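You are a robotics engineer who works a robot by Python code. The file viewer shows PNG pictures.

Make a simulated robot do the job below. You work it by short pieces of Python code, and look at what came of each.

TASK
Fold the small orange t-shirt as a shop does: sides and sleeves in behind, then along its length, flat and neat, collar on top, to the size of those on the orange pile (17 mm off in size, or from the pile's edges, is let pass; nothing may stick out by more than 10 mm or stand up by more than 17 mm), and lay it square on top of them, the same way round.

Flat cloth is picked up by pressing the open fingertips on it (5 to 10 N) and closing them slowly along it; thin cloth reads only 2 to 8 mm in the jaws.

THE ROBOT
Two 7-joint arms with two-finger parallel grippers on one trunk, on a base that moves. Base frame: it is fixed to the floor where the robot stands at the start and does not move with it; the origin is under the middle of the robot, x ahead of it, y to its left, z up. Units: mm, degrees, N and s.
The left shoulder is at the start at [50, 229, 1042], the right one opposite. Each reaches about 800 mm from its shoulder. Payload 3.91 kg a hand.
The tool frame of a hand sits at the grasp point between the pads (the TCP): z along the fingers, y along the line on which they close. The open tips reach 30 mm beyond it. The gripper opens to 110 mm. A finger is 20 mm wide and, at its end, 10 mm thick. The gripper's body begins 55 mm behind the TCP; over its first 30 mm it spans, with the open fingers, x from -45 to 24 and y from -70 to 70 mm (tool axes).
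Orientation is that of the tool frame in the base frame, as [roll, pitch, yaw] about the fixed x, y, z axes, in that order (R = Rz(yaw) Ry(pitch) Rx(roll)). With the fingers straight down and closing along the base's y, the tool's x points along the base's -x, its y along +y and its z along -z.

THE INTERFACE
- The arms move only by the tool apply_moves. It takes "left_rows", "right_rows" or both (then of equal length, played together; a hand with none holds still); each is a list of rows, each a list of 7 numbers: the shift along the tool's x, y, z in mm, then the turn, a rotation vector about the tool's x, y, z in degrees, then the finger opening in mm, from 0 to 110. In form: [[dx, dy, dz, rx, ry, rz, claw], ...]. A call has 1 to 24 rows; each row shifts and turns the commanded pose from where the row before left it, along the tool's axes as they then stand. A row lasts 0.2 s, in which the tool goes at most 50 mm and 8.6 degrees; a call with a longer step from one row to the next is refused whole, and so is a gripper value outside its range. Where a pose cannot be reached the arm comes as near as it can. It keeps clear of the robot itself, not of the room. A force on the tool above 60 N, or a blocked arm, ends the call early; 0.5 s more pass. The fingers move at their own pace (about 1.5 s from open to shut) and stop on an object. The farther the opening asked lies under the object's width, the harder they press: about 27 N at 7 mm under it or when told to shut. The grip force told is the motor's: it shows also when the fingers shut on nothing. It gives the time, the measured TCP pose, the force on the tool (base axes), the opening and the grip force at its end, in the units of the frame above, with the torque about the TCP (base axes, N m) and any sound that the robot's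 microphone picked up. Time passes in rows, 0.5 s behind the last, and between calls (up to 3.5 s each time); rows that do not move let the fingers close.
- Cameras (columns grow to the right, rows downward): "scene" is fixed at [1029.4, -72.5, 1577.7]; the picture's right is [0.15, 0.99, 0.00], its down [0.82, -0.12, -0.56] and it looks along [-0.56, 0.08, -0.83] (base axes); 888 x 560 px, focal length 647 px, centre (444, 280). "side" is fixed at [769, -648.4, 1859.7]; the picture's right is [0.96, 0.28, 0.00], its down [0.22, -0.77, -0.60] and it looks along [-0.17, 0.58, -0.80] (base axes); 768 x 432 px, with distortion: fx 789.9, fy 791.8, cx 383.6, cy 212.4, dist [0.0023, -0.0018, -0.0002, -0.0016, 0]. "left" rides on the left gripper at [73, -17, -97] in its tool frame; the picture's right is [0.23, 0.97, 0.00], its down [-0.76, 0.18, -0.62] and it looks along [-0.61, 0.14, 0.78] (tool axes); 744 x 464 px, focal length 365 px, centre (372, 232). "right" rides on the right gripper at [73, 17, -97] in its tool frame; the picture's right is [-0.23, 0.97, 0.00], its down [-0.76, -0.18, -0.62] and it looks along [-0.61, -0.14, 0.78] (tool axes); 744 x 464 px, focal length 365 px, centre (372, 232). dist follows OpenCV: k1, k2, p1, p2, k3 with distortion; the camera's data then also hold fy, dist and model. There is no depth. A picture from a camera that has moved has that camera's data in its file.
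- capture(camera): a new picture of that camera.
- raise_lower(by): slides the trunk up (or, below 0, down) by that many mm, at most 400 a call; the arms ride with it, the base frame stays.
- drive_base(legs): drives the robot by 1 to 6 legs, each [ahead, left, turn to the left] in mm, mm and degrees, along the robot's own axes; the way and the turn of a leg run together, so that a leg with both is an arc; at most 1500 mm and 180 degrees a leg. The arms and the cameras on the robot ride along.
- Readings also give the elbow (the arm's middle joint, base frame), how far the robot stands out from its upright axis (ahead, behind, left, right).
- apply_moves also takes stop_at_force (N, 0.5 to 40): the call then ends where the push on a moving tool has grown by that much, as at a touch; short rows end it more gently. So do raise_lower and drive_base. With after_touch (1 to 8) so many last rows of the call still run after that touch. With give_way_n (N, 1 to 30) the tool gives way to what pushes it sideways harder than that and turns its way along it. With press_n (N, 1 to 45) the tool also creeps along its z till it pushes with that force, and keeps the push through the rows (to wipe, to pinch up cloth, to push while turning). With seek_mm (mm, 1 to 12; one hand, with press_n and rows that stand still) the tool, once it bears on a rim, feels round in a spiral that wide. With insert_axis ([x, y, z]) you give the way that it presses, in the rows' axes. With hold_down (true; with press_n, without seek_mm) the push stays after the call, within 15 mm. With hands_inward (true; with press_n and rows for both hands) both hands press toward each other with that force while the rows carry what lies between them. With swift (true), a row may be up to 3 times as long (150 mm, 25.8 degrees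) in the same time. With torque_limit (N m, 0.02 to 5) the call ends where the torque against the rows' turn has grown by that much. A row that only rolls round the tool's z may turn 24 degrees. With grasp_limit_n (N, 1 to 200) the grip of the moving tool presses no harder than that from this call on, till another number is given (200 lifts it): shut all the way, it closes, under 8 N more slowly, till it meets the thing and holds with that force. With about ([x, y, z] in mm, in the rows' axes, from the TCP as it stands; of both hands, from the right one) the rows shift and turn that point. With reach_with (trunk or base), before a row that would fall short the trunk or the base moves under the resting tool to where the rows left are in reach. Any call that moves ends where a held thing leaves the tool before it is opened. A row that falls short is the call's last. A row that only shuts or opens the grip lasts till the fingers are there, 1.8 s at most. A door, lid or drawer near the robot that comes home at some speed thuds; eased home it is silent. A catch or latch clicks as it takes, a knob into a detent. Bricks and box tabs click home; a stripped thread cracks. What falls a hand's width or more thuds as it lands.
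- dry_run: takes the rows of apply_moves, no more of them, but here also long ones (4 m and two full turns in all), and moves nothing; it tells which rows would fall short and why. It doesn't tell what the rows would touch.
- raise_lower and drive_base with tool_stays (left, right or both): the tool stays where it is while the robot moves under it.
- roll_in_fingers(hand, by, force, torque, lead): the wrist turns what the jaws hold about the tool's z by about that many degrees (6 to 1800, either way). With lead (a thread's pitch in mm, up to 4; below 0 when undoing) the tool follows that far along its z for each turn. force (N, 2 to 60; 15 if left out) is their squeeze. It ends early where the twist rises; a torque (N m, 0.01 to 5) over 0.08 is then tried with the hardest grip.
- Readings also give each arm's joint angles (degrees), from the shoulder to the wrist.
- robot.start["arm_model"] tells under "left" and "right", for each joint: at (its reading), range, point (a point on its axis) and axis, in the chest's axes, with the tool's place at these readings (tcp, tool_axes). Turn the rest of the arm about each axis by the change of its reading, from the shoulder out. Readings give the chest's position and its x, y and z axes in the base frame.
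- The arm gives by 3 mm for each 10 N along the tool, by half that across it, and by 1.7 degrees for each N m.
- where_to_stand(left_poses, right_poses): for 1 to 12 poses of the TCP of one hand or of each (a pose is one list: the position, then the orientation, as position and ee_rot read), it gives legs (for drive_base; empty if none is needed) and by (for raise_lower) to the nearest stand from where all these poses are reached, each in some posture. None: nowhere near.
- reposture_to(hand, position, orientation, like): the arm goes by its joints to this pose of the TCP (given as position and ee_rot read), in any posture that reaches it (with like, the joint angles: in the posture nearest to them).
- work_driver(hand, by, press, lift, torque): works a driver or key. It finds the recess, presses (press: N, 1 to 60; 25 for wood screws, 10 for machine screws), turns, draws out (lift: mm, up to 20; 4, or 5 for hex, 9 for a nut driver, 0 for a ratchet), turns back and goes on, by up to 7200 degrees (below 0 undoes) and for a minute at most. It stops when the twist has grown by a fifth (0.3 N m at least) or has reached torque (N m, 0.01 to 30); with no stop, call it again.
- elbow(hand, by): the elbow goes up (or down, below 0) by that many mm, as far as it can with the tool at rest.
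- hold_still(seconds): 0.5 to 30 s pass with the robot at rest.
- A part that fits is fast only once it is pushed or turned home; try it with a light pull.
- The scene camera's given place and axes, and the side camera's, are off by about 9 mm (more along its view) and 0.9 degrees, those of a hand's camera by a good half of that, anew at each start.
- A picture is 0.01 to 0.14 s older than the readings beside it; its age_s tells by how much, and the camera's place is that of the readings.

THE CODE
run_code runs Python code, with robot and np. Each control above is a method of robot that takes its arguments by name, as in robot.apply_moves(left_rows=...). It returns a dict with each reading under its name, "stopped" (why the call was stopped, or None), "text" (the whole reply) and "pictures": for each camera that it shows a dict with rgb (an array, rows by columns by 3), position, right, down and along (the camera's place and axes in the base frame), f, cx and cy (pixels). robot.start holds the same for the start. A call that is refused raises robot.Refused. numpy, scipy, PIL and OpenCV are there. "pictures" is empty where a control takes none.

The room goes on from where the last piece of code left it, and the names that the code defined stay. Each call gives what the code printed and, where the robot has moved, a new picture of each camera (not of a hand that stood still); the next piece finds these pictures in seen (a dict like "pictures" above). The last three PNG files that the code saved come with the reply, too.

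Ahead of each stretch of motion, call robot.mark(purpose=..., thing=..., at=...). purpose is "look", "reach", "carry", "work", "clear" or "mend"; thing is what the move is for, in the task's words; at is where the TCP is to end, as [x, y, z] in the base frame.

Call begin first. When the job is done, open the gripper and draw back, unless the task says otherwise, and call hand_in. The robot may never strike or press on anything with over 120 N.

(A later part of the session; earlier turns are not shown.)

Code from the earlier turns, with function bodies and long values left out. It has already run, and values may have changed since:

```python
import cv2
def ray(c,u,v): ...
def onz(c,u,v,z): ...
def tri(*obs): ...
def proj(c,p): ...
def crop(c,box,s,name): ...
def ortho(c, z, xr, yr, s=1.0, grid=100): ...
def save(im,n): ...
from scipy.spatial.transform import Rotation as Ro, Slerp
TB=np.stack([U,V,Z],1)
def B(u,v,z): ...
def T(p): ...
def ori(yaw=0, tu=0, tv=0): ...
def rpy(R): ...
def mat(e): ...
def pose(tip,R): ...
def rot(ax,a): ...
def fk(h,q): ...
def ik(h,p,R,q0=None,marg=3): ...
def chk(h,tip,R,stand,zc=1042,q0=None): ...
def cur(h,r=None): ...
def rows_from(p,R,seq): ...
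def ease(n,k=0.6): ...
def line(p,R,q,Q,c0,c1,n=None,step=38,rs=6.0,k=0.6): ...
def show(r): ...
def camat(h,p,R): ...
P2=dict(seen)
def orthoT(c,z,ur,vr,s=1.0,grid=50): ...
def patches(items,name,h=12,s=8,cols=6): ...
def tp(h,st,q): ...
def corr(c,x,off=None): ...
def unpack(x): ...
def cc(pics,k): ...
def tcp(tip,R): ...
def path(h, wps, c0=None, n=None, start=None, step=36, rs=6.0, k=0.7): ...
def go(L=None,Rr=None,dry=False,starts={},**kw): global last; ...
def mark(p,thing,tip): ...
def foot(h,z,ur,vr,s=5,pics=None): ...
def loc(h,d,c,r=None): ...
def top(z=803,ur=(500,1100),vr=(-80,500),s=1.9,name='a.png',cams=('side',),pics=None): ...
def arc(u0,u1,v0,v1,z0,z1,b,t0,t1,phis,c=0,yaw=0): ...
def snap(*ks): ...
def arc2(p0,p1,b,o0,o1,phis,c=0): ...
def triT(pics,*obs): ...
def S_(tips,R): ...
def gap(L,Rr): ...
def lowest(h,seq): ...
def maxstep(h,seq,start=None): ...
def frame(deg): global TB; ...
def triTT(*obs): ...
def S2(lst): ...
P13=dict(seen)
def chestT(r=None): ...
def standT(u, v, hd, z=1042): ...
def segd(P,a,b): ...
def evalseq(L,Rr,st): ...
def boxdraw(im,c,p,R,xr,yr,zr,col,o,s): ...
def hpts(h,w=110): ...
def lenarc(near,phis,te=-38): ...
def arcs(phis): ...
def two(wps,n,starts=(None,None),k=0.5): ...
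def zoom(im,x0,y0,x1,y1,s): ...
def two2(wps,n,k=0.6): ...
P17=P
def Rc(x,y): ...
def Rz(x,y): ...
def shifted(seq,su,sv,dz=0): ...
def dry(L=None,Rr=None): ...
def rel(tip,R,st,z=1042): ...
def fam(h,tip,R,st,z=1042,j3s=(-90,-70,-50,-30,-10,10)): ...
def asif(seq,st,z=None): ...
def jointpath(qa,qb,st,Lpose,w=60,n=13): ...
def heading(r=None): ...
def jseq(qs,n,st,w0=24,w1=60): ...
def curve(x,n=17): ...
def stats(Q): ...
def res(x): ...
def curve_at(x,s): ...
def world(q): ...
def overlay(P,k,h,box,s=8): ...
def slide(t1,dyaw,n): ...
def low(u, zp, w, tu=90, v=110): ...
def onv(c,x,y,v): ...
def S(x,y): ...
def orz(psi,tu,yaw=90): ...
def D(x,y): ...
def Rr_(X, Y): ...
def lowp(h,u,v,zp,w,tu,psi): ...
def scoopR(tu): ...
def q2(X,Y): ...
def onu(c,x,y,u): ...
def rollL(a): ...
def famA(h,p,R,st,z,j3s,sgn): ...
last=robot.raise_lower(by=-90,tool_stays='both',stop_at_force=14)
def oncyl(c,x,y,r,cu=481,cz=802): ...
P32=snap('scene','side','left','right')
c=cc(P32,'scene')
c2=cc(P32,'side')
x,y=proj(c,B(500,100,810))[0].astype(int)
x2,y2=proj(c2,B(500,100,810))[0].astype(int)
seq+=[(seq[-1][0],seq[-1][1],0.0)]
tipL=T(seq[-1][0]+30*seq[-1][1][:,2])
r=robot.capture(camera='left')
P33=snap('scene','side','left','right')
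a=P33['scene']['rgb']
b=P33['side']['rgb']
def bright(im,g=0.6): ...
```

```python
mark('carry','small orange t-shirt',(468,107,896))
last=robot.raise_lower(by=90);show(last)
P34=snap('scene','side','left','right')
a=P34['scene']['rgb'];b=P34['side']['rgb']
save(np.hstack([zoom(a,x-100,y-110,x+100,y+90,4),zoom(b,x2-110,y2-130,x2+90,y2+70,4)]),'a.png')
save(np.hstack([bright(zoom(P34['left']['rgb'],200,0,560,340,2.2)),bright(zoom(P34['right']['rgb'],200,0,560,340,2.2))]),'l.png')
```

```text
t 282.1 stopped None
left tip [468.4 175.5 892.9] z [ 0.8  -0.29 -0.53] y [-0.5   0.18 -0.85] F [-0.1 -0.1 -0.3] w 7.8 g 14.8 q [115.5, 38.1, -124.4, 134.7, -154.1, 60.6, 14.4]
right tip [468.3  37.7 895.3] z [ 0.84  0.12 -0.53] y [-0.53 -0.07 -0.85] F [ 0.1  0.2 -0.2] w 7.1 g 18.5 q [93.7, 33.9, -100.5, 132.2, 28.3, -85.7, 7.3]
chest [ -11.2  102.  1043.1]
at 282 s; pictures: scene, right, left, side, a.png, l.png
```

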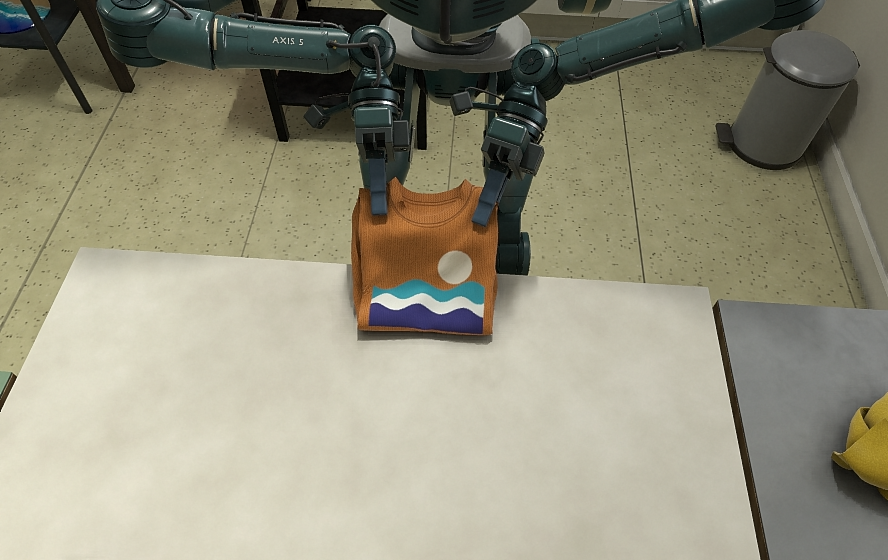

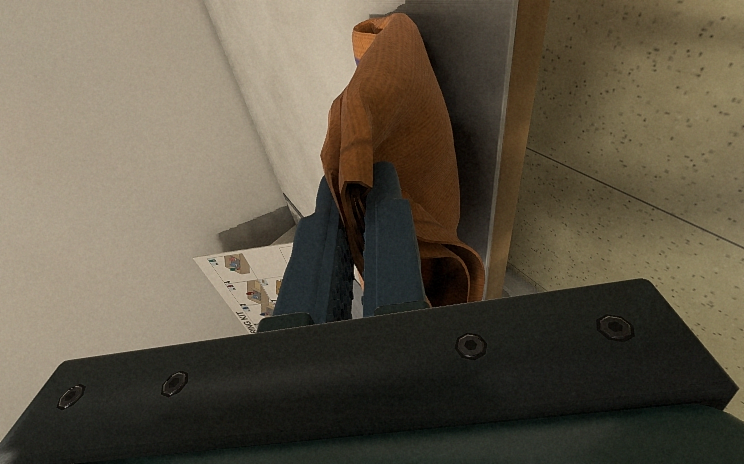

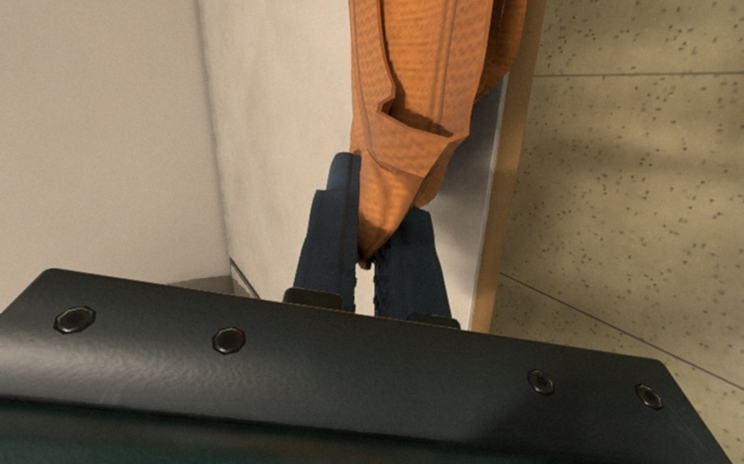

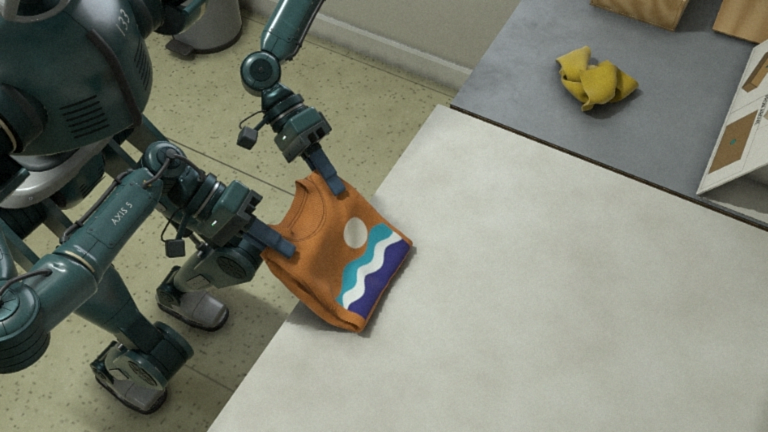

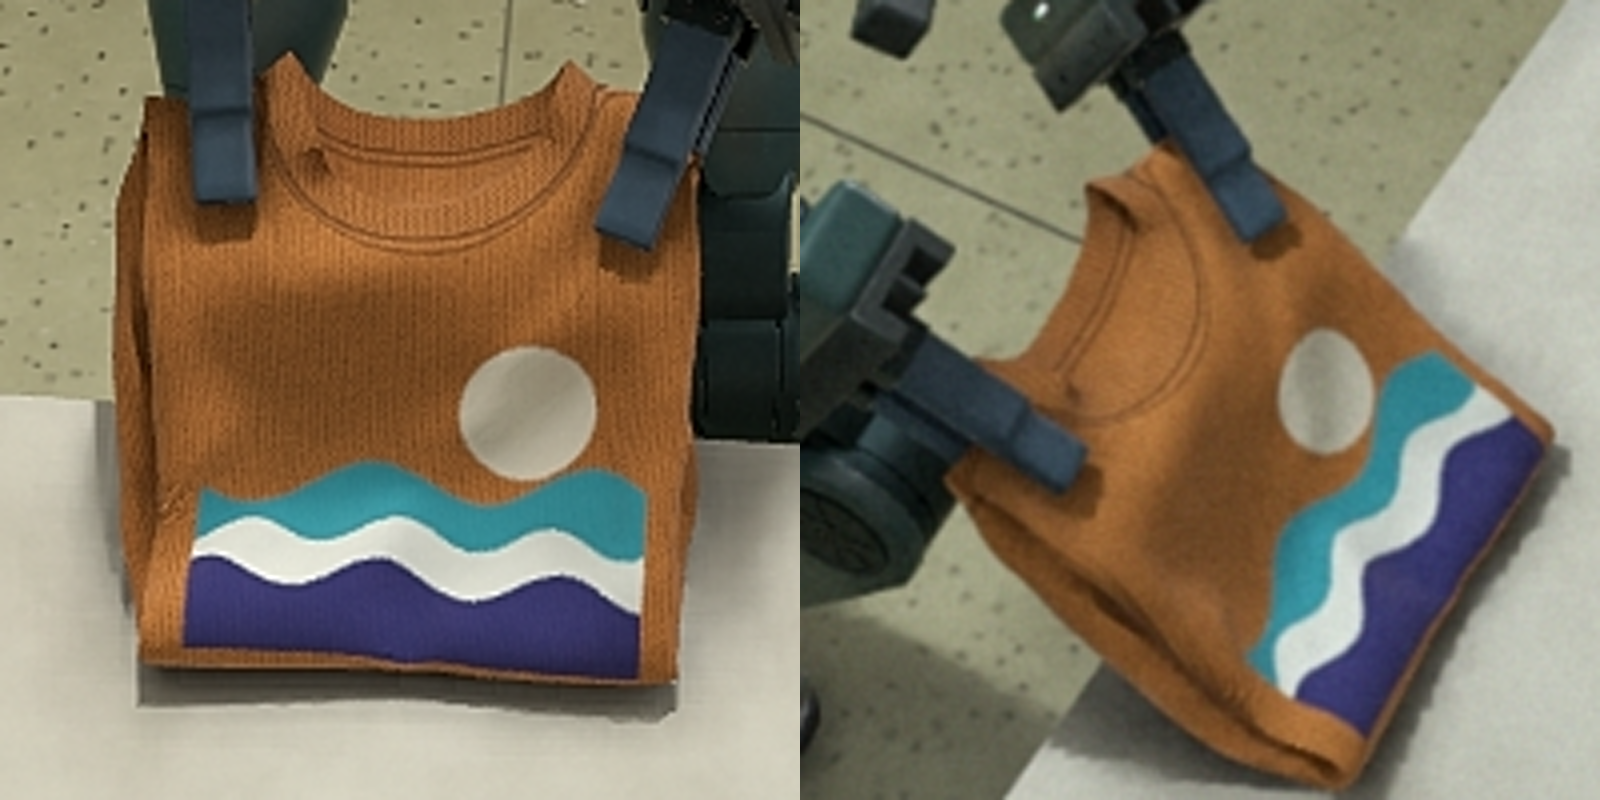

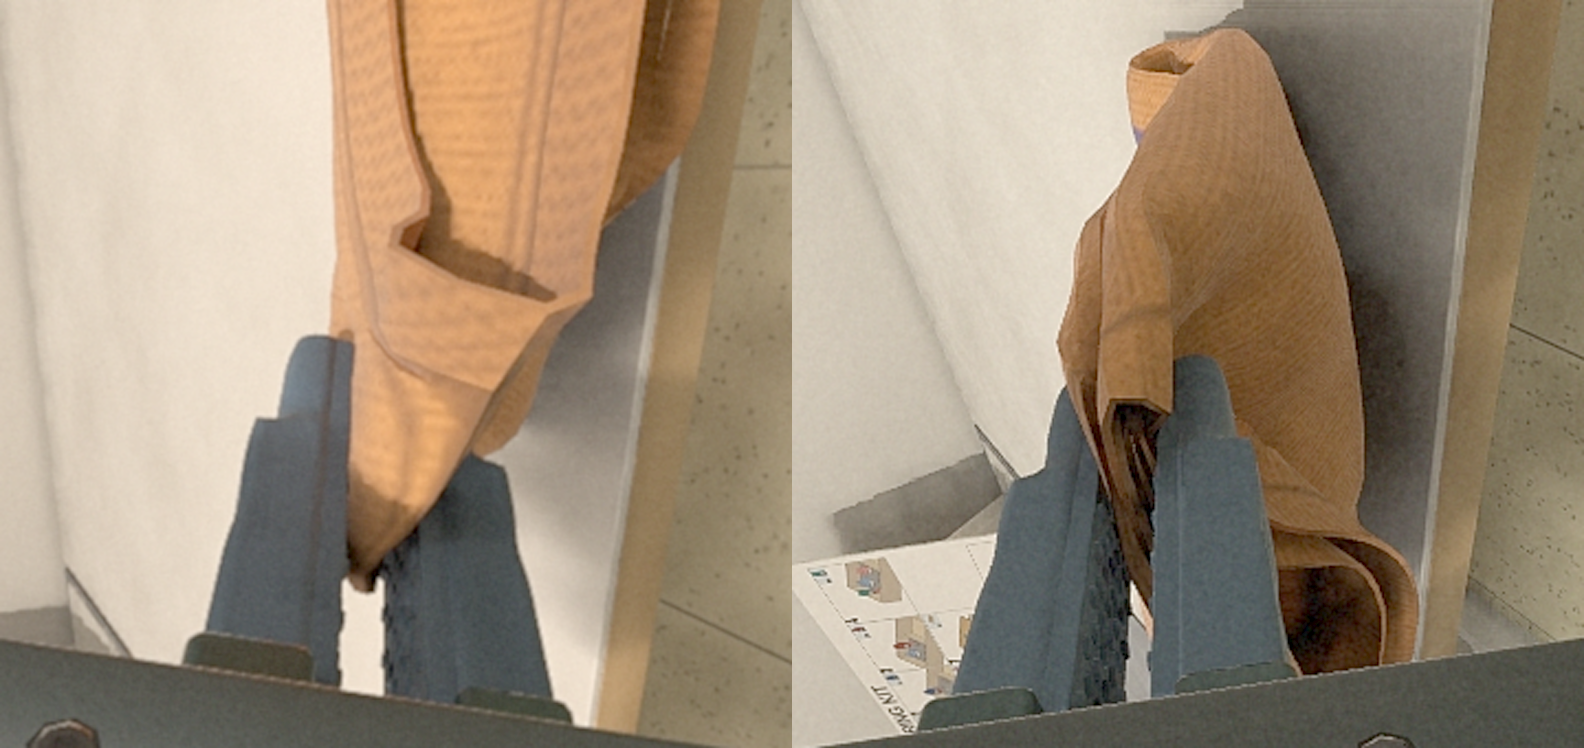

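```python
print(last['text'])
print(P2.keys())
for k in P2: print(k, T(P2[k]['position']).round(), T(P2[k]['along']).round(2))
ims=[P2[k]['rgb'] for k in P2 if k in('left','right')]
save(np.vstack([cv2.resize(i,None,fx=1.6,fy=1.6) for i in ims]),'p2.png')
c=cc(P34,'scene')
save(orthoT(c,0,(-300,900),(-900,700),0.8,100),'floor.png')
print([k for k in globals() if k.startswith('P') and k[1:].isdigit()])
```

```text
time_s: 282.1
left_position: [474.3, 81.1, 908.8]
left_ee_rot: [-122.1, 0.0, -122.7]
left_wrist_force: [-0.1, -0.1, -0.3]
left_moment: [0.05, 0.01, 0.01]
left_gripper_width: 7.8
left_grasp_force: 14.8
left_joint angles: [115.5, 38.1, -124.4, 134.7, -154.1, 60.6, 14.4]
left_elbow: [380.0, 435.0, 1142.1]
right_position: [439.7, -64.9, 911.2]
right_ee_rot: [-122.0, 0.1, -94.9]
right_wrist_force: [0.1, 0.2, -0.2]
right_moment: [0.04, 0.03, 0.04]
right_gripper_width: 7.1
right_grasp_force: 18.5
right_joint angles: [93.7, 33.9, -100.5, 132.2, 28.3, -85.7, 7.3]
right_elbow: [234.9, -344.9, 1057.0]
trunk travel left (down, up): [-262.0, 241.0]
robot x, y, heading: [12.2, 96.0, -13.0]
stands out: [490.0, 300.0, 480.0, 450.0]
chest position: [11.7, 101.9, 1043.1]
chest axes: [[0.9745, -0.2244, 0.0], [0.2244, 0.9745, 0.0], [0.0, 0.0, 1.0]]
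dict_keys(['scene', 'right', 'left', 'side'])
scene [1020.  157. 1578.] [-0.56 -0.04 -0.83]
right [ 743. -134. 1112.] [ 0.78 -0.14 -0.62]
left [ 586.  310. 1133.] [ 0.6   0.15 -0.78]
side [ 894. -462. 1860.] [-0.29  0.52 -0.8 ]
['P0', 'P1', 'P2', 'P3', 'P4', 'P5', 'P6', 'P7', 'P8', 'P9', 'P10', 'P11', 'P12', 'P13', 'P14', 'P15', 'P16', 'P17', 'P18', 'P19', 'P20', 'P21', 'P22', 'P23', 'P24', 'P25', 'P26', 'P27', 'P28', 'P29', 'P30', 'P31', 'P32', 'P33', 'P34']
at 282 s; pictures: p2.png, floor.png
```

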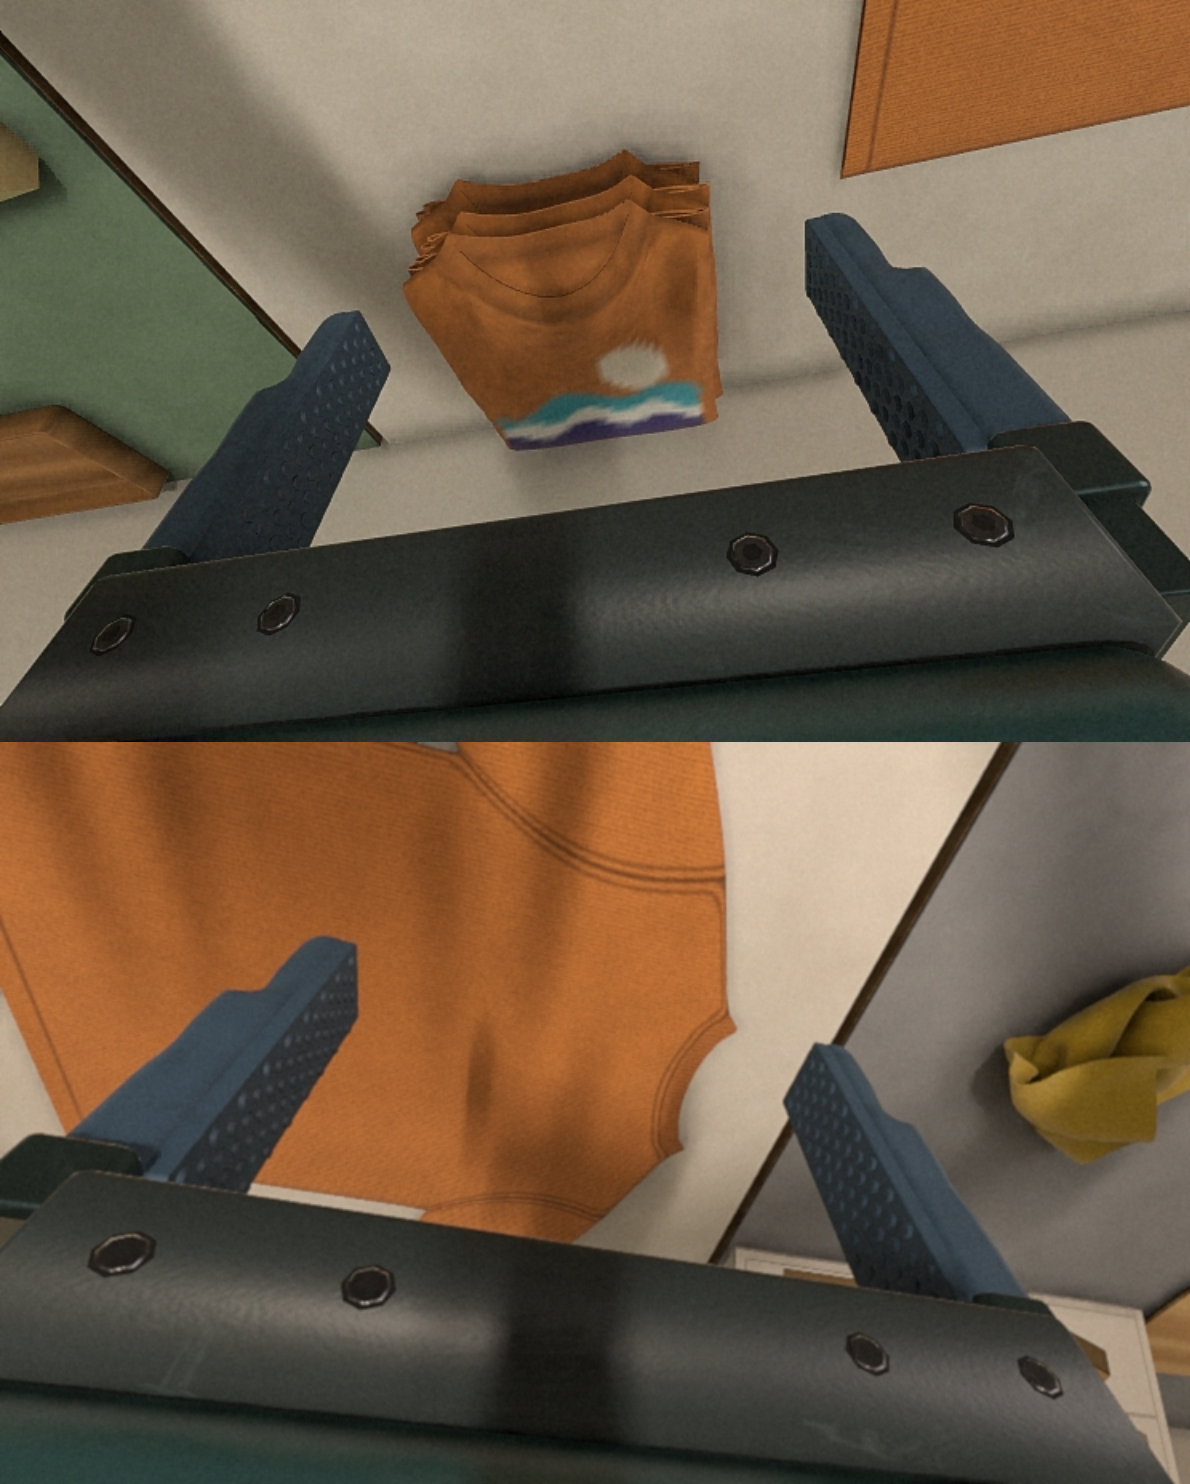

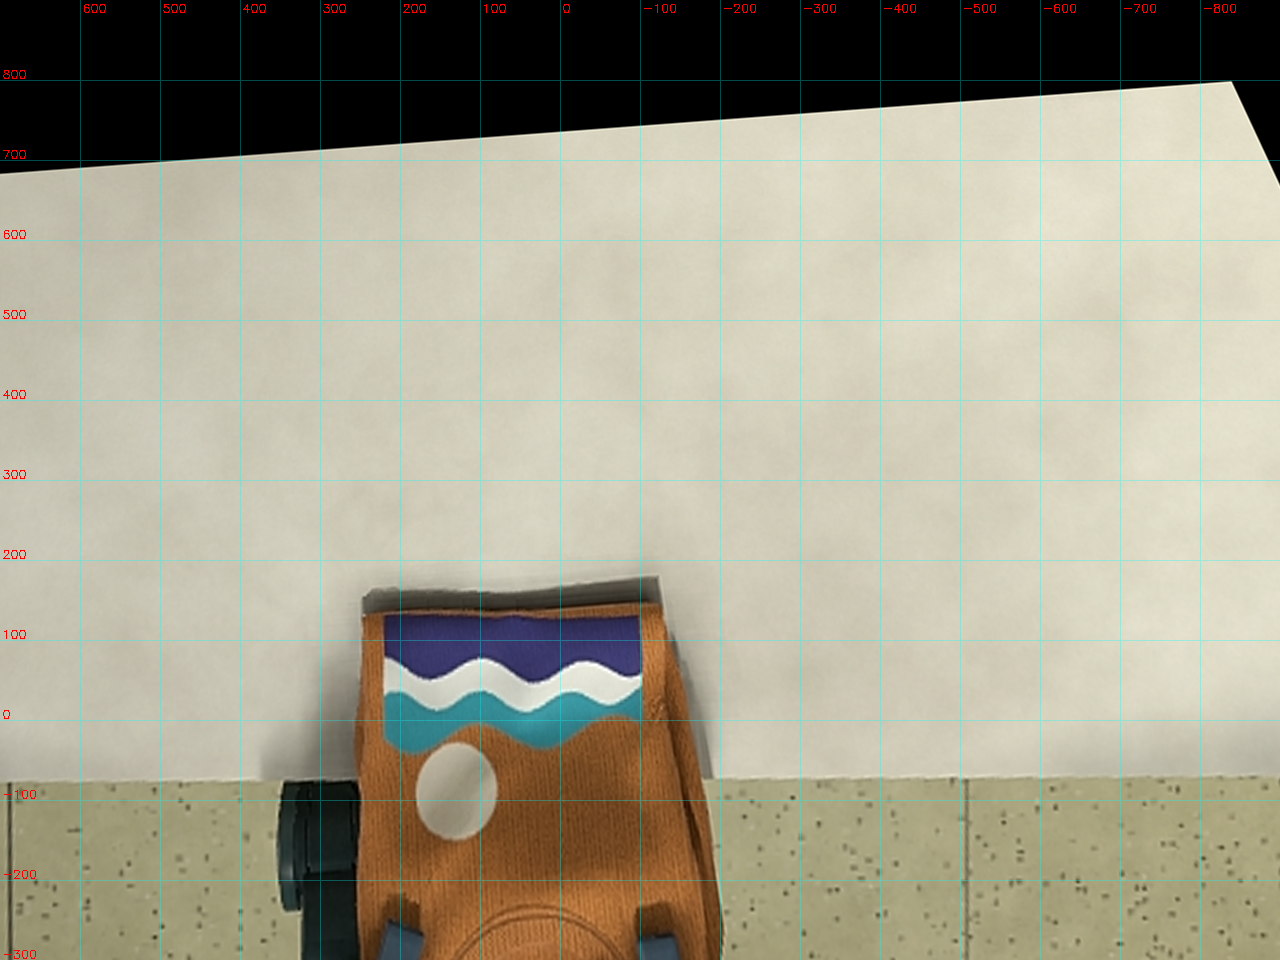

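```python
def tipT(h):
    p,R=cur(h);return T(p+30*R[:,2])
G0={h:(tipT(h),cur(h)[1]) for h in('left','right')}
M0=(G0['left'][0]+G0['right'][0])/2
print(M0,G0['left'][0]-M0)
OFF={'left':np.array([0,68.9,-1.2]),'right':np.array([0,-68.9,1.2])}
def two(u,v,z,tilt,w=0,off=None,yaw=0):
    off=off or OFF
    Q=Ro.from_euler('z',yaw,degrees=True).as_matrix()@Ro.from_euler('y',58-tilt,degrees=True).as_matrix()
    out={}
    for h,psi in(('left',-20),('right',8)):
        R=TB@Q@TB.T@orz(psi,58);tip=np.array([u,v,z])+Q@off[h]
        out[h]=(tip,R,w)
    return out
w=two(500,106.6,1060,50)
print(TB.T@w['left'][1][:,2],TB.T@w['right'][1][:,2])
wp=[two(485,106.6,975,55),two(510,106.6,1060,50)]
L=path('left',[x['left'] for x in wp],c0=0,n=12);Rr=path('right',[x['right'] for x in wp],c0=0,n=12)
print(gap(L,Rr));print(dry(L,Rr))
for st in[(370,-183,0),(385,-183,0),(400,-183,0)]:
  for tl in (40,45,50):
    wp2=[two(1000,-183,1060,tl),two(1112,-183,1050,tl),two(1112,-183,1020,tl),two(1045,-183,950,52),two(975,-183,875,58)]
    L2=asif([(tcp(*x['left'][:2]),x['left'][1],0) for x in wp2],st);R2=asif([(tcp(*x['right'][:2]),x['right'][1],0) for x in wp2],st)
    print(st,tl,dry([L[-1]]+L2,[Rr[-1]]+R2)[:300])
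c=cc(P2,'right')
for px in[(25/1.6,160/1.6),(170/1.6,475/1.6),(60/1.6,410/1.6)]: print(T(onz(c,*px,830)).round())
```

```text
[468.39 106.58 894.08] [ 0.05 68.93 -1.22]
[ 0.72 -0.29 -0.64] [ 0.76  0.12 -0.64]
[43. 43. 43. 43. 43. 43. 43. 43. 43. 43. 43. 43.]
every row is in reach
(370, -183, 0) 40 every row is in reach
(370, -183, 0) 45 every row is in reach
(370, -183, 0) 50 every row is in reach
(385, -183, 0) 40 every row is in reach
(385, -183, 0) 45 every row is in reach
(385, -183, 0) 50 every row is in reach
(400, -183, 0) 40 every row is in reach
(400, -183, 0) 45 every row is in reach
(400, -183, 0) 50 every row is in reach
[ 845. -431.  830.]
[1131. -597.  830.]
[1023. -600.  830.]
at 282 s; pictures: scene, side
```

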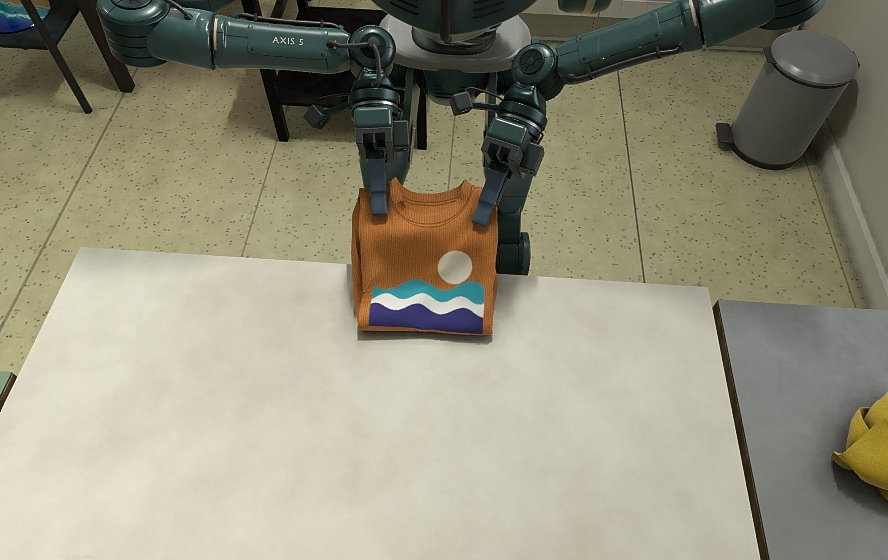

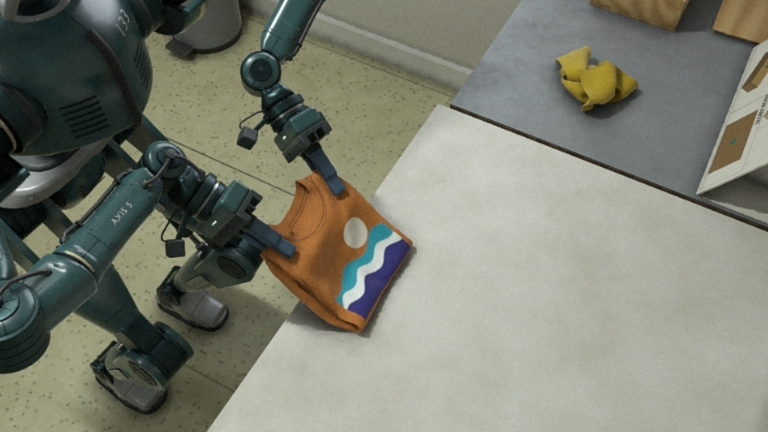

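```python
wp=[two(505,106.6,975,50),two(530,106.6,1060,42)]
L=path('left',[x['left'] for x in wp],c0=0,n=12);Rr=path('right',[x['right'] for x in wp],c0=0,n=12)
print(gap(L,Rr))
mark('carry','small orange t-shirt',(530,106.6,1060))
go(L,Rr)
P35=snap('scene','side','left','right')
a=P35['scene']['rgb'];b=P35['side']['rgb']
xa,ya=proj(cc(P35,'scene'),B(540,105,1000))[0].astype(int);xb,yb=proj(cc(P35,'side'),B(540,105,1000))[0].astype(int)
save(np.hstack([zoom(a,xa-125,ya-125,xa+125,ya+125,3.2),zoom(b,xb-125,yb-125,xb+125,yb+125,3.2)]),'a.png')
```

```text
[43. 43. 43. 43. 43. 43. 43. 43. 43. 43. 43. 43.]
t 285.1 stopped None
left tip [ 529.5  175.5 1059.2] z [ 0.62 -0.29 -0.73] y [-0.71  0.18 -0.68] F [ 0.  -0.1 -0.4] w 7.8 g 15.0 q [136.0, 34.6, -114.6, 104.1, -82.9, 52.8, -36.0]
right tip [ 530.1   37.9 1062. ] z [ 0.67  0.11 -0.74] y [-0.73 -0.07 -0.68] F [0.1 0.  0.4] w 7.1 g 18.9 q [111.4, 29.7, -82.1, 102.1, 74.1, -84.9, -23.5]
chest [ -11.3  102.  1042.3]
  > left joints allow a turn about the tool's z of: [130.0, -220.0]
  > right joints allow a turn about the tool's z of: [210.0, -150.0]
at 286 s; pictures: scene, right, left, side, a.png
```

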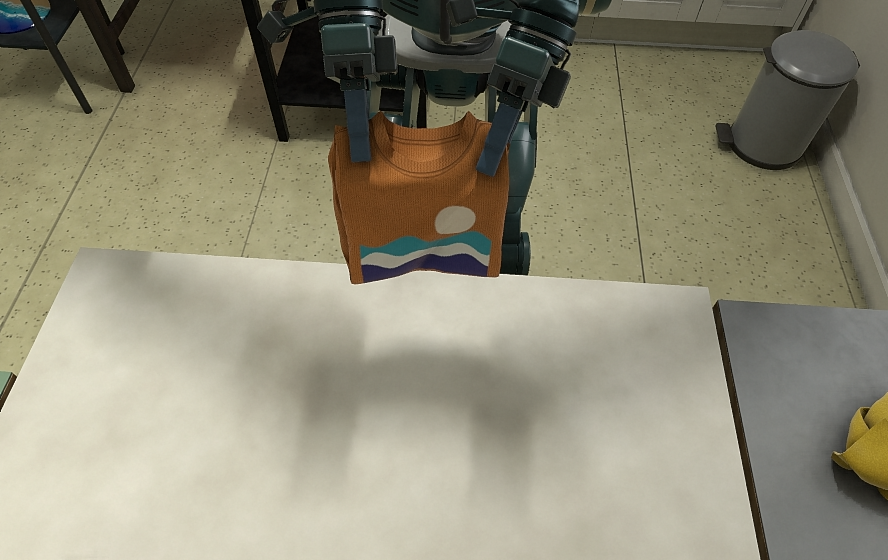

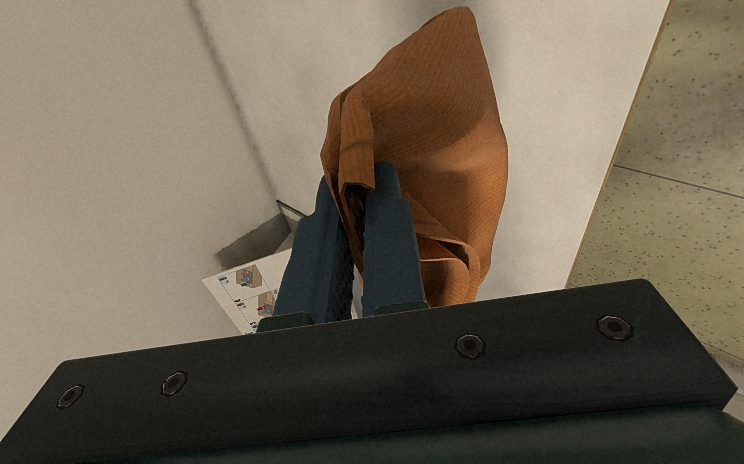

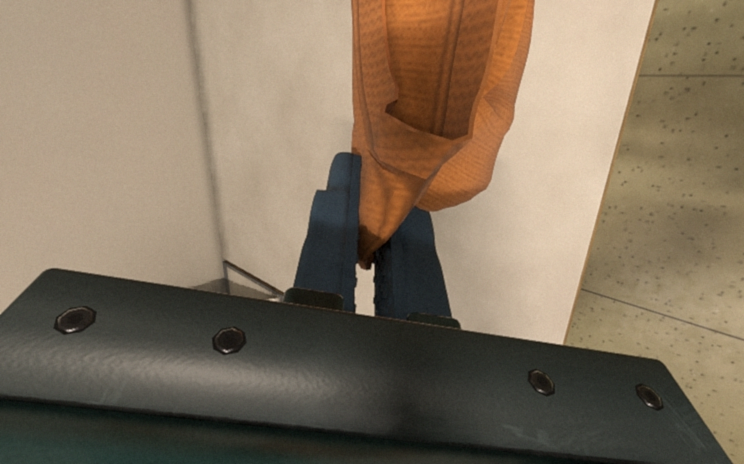

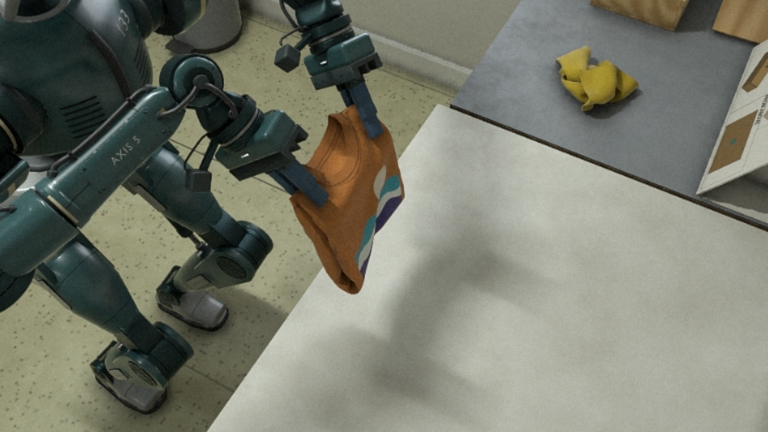

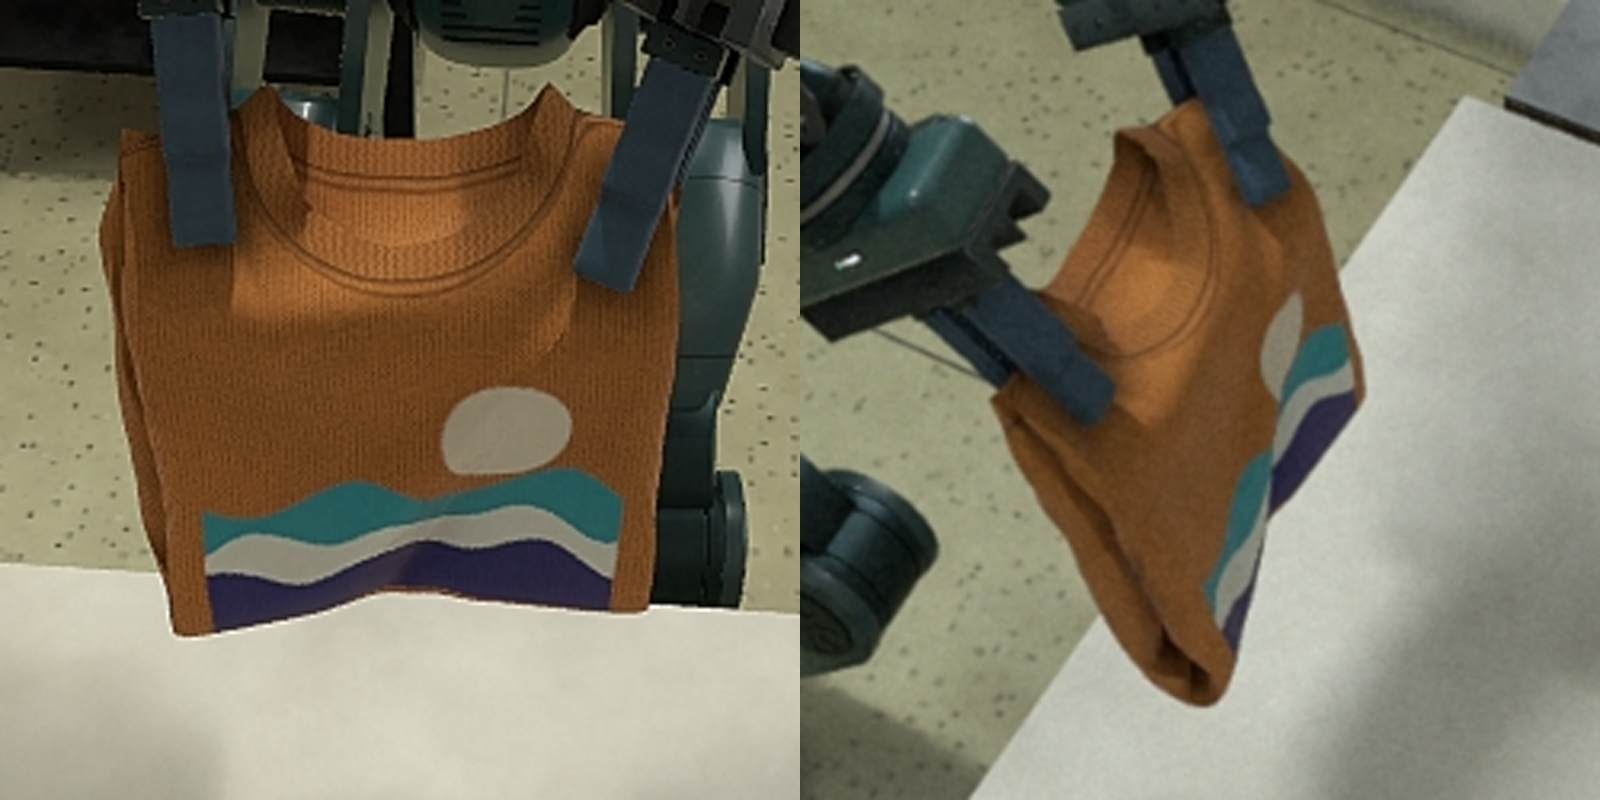

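```python
print(xa,ya,xb,yb)
def gz(im,x0,y0,x1,y1,s,g=10,gam=0.8):
    o=bright(zoom(im,x0,y0,x1,y1,s),gam).copy()
    for X in range((x0//g+1)*g,x1,g):
        xx=int((X+.5-x0)*s);cv2.line(o,(xx,0),(xx,8),(255,255,0),1)
        if X%(2*g)==0: cv2.putText(o,str(X),(xx-14,22),cv2.FONT_HERSHEY_SIMPLEX,.42,(255,255,0),1)
        for Y in range((y0//g+1)*g,y1,g): cv2.circle(o,(xx,int((Y+.5-y0)*s)),1,(0,255,255),-1)
    for Y in range((y0//g+1)*g,y1,g):
        yy=int((Y+.5-y0)*s);cv2.line(o,(0,yy),(8,yy),(255,255,0),1)
        if Y%(2*g)==0: cv2.putText(o,str(Y),(10,yy+4),cv2.FONT_HERSHEY_SIMPLEX,.42,(255,255,0),1)
    return o
save(gz(a,315,100,525,300,6),'a.png');save(gz(b,280,95,420,305,6),'b.png')
```

```text
422 210 355 199
at 286 s; pictures: a.png, b.png
```

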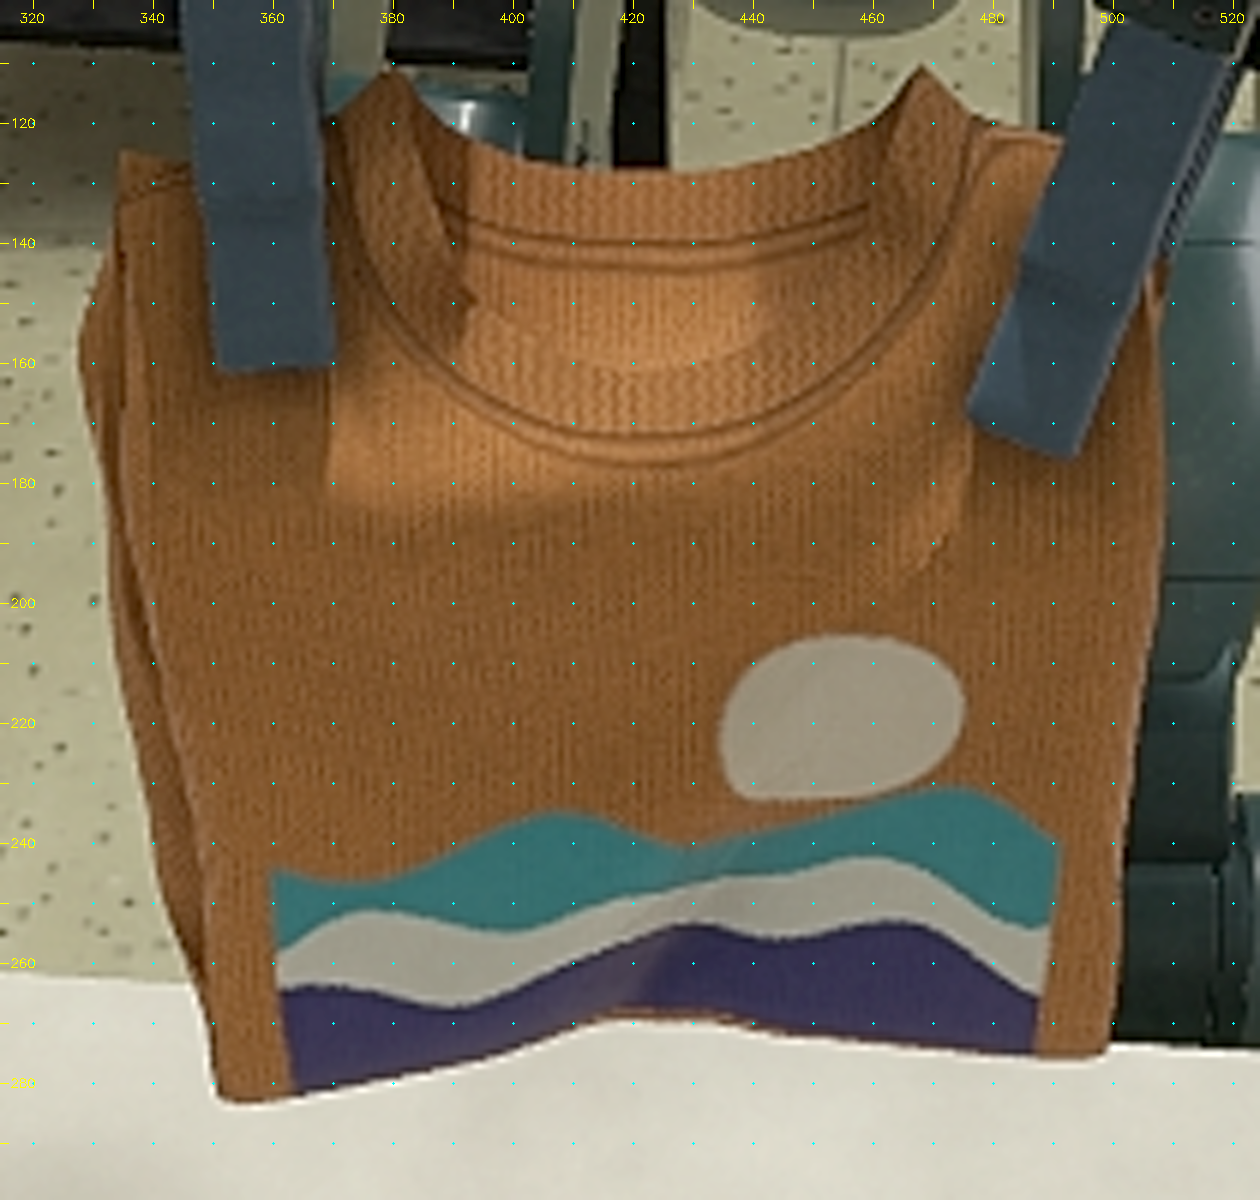

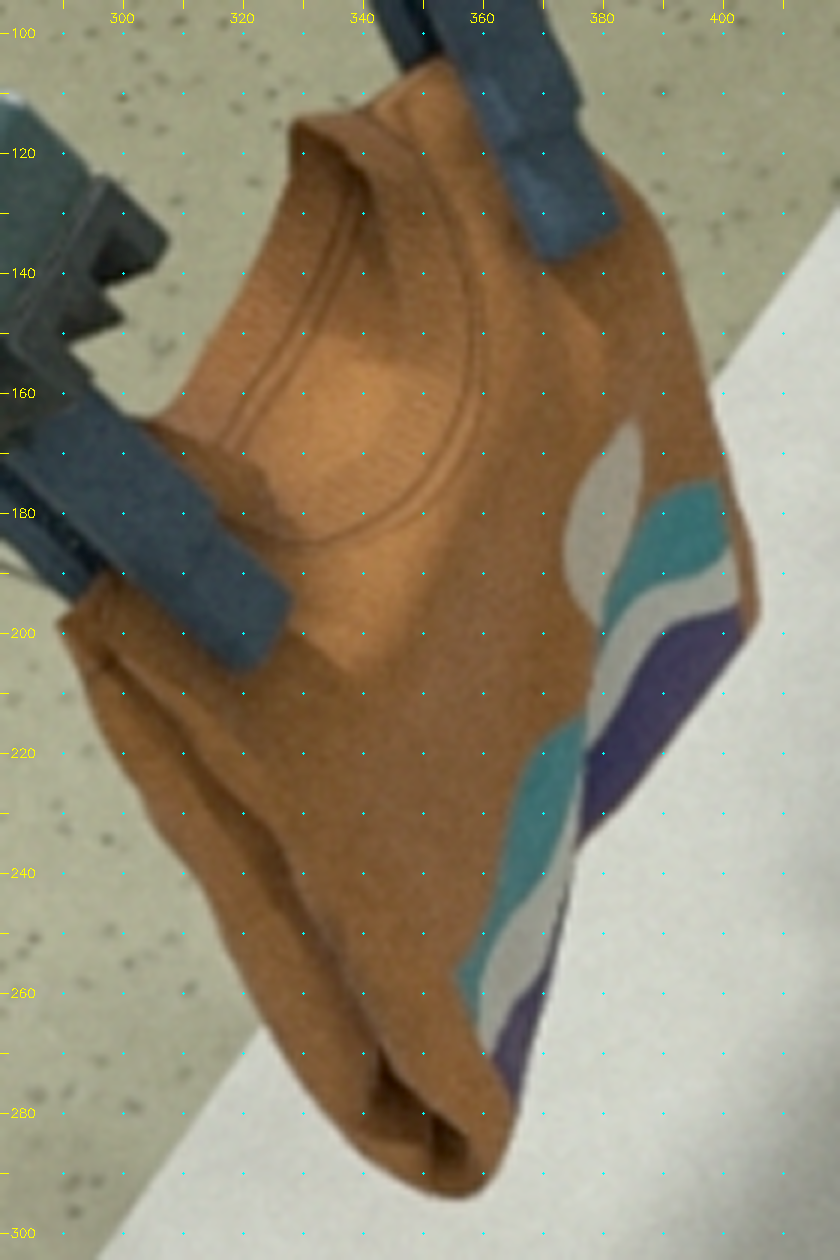

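```python
pts={'tealR':((359.7,244.2),(355.5,257)),'tealL':((491.3,239.5),(399,175)),'purR':((361.2,264),(362,271)),'purL':((487.7,266),(402.5,195.5)),
'foldR':((351,282.5),(358,293)),'foldL':((499,275),(406,197)),'colL':((468.3,110.3),(328.5,114.5)),'shR':((334.5,124.7),(289,198.5)),'foldM':((420,269.5),(376,236)),
'tipR':((360.3,161),(324,200.5)),'tipL':((484.5,172),(376.5,135)),'neckF':((421,172),(346,180))}
H35={}
for k,(s_,d_) in pts.items():
    H35[k]=triT(P35,('scene',*s_),('side',*d_));print(k,H35[k])
for h in('left','right'):
    p,R=cur(h);w=last[h+'_gripper_width']/2
    print(h,T(p+R@np.array([0,-w-5,30])).round(1))
c=cc(P35,'right')
for k in('foldR','foldM','foldL','shR'): print(k,proj(c,B(*H35[k][0])).round())
```

```text
tealR (array([579.7,  35.7, 978.6]), [1.1, 1.1])
tealL (array([565.4, 185.2, 984.5]), [1.6, 1.6])
purR (array([588.7,  36. , 951.3]), [1.6, 1.6])
purL (array([572.7, 184.4, 942.1]), [1.6, 1.6])
foldR (array([590.8,  20.9, 915.2]), [0.6, 0.6])
foldL (array([571.1, 199.2, 921.6]), [2.2, 2.2])
colL (array([ 475.5,  149.8, 1094.2]), [0.5, 0.5])
shR (array([ 504. ,    8.4, 1088.5]), [0.2, 0.2])
foldM (array([573.9, 105. , 932.6]), [1.9, 1.9])
tipR (array([ 534.8,   38.9, 1068.6]), [0.2, 0.2])
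tipL (array([ 536.7,  171.6, 1065.3]), [0.3, 0.3])
neckF (array([ 527.9,  100.9, 1044.9]), [3.9, 3.9])
left [ 535.9  173.9 1065.2]
right [ 536.4   38.5 1067.8]
foldR [[437.  20.]]
foldM [[445. 151.]]
foldL [[454. 231.]]
shR [[347. 191.]]
at 286 s; pictures: none, as the robot has not moved
```

```python
tiles=[]
for i in range(12,32):
    P=globals()['P%d'%i]
    if 'scene' not in P: print(i,list(P.keys()));continue
    im=P['scene']['rgb'];t=cv2.resize(im[150:560,220:720],None,fx=0.64,fy=0.64).copy()
    cv2.putText(t,str(i),(5,25),cv2.FONT_HERSHEY_SIMPLEX,.9,(255,0,0),2);tiles.append(t)
while len(tiles)%5: tiles.append(np.zeros_like(tiles[0]))
save(np.vstack([np.hstack(tiles[i:i+5]) for i in range(0,len(tiles),5)]),'t.png')
```

```text
at 286 s; pictures: t.png
```

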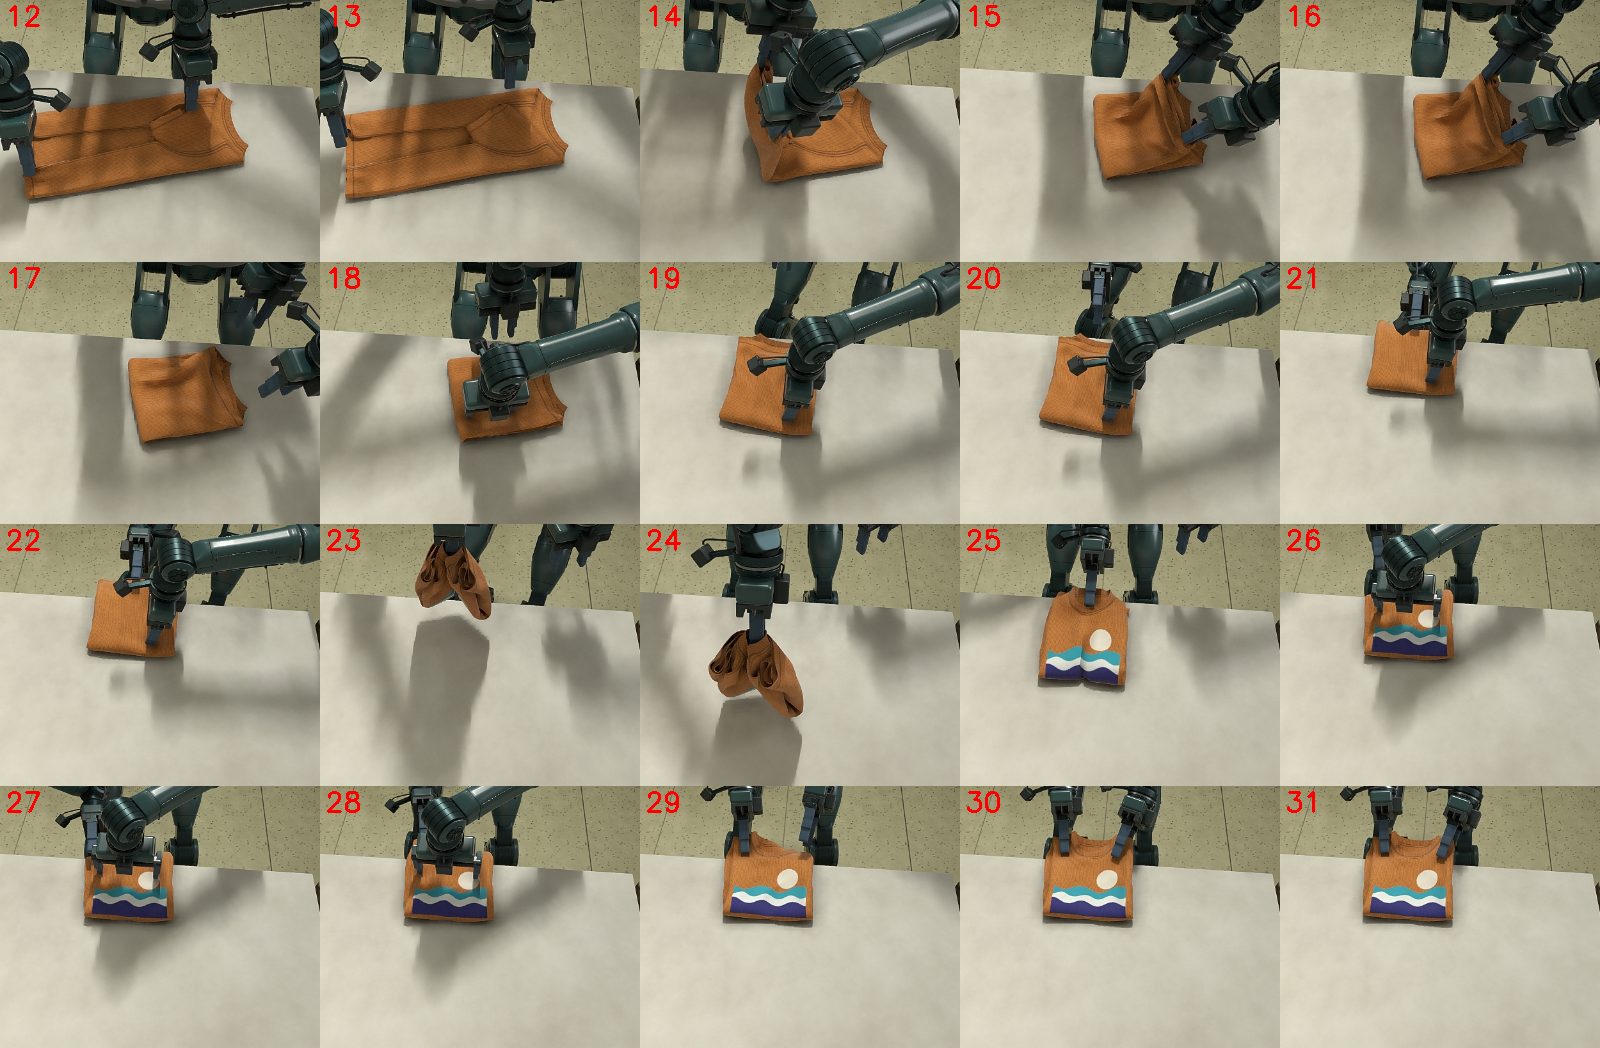

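```python
o1=orthoT(cc(P13,'scene'),808,(450,800),(-100,500),2,50)
o2=orthoT(cc(P17,'scene'),815,(450,800),(100,500),2,50)
save(o1,'a.png');save(o2,'b.png')
save(bright(orthoT(cc(P2,'right'),858,(860,1200),(-330,-30),3,20),.7),'c.png')
```

```text
at 286 s; pictures: a.png, b.png, c.png
```

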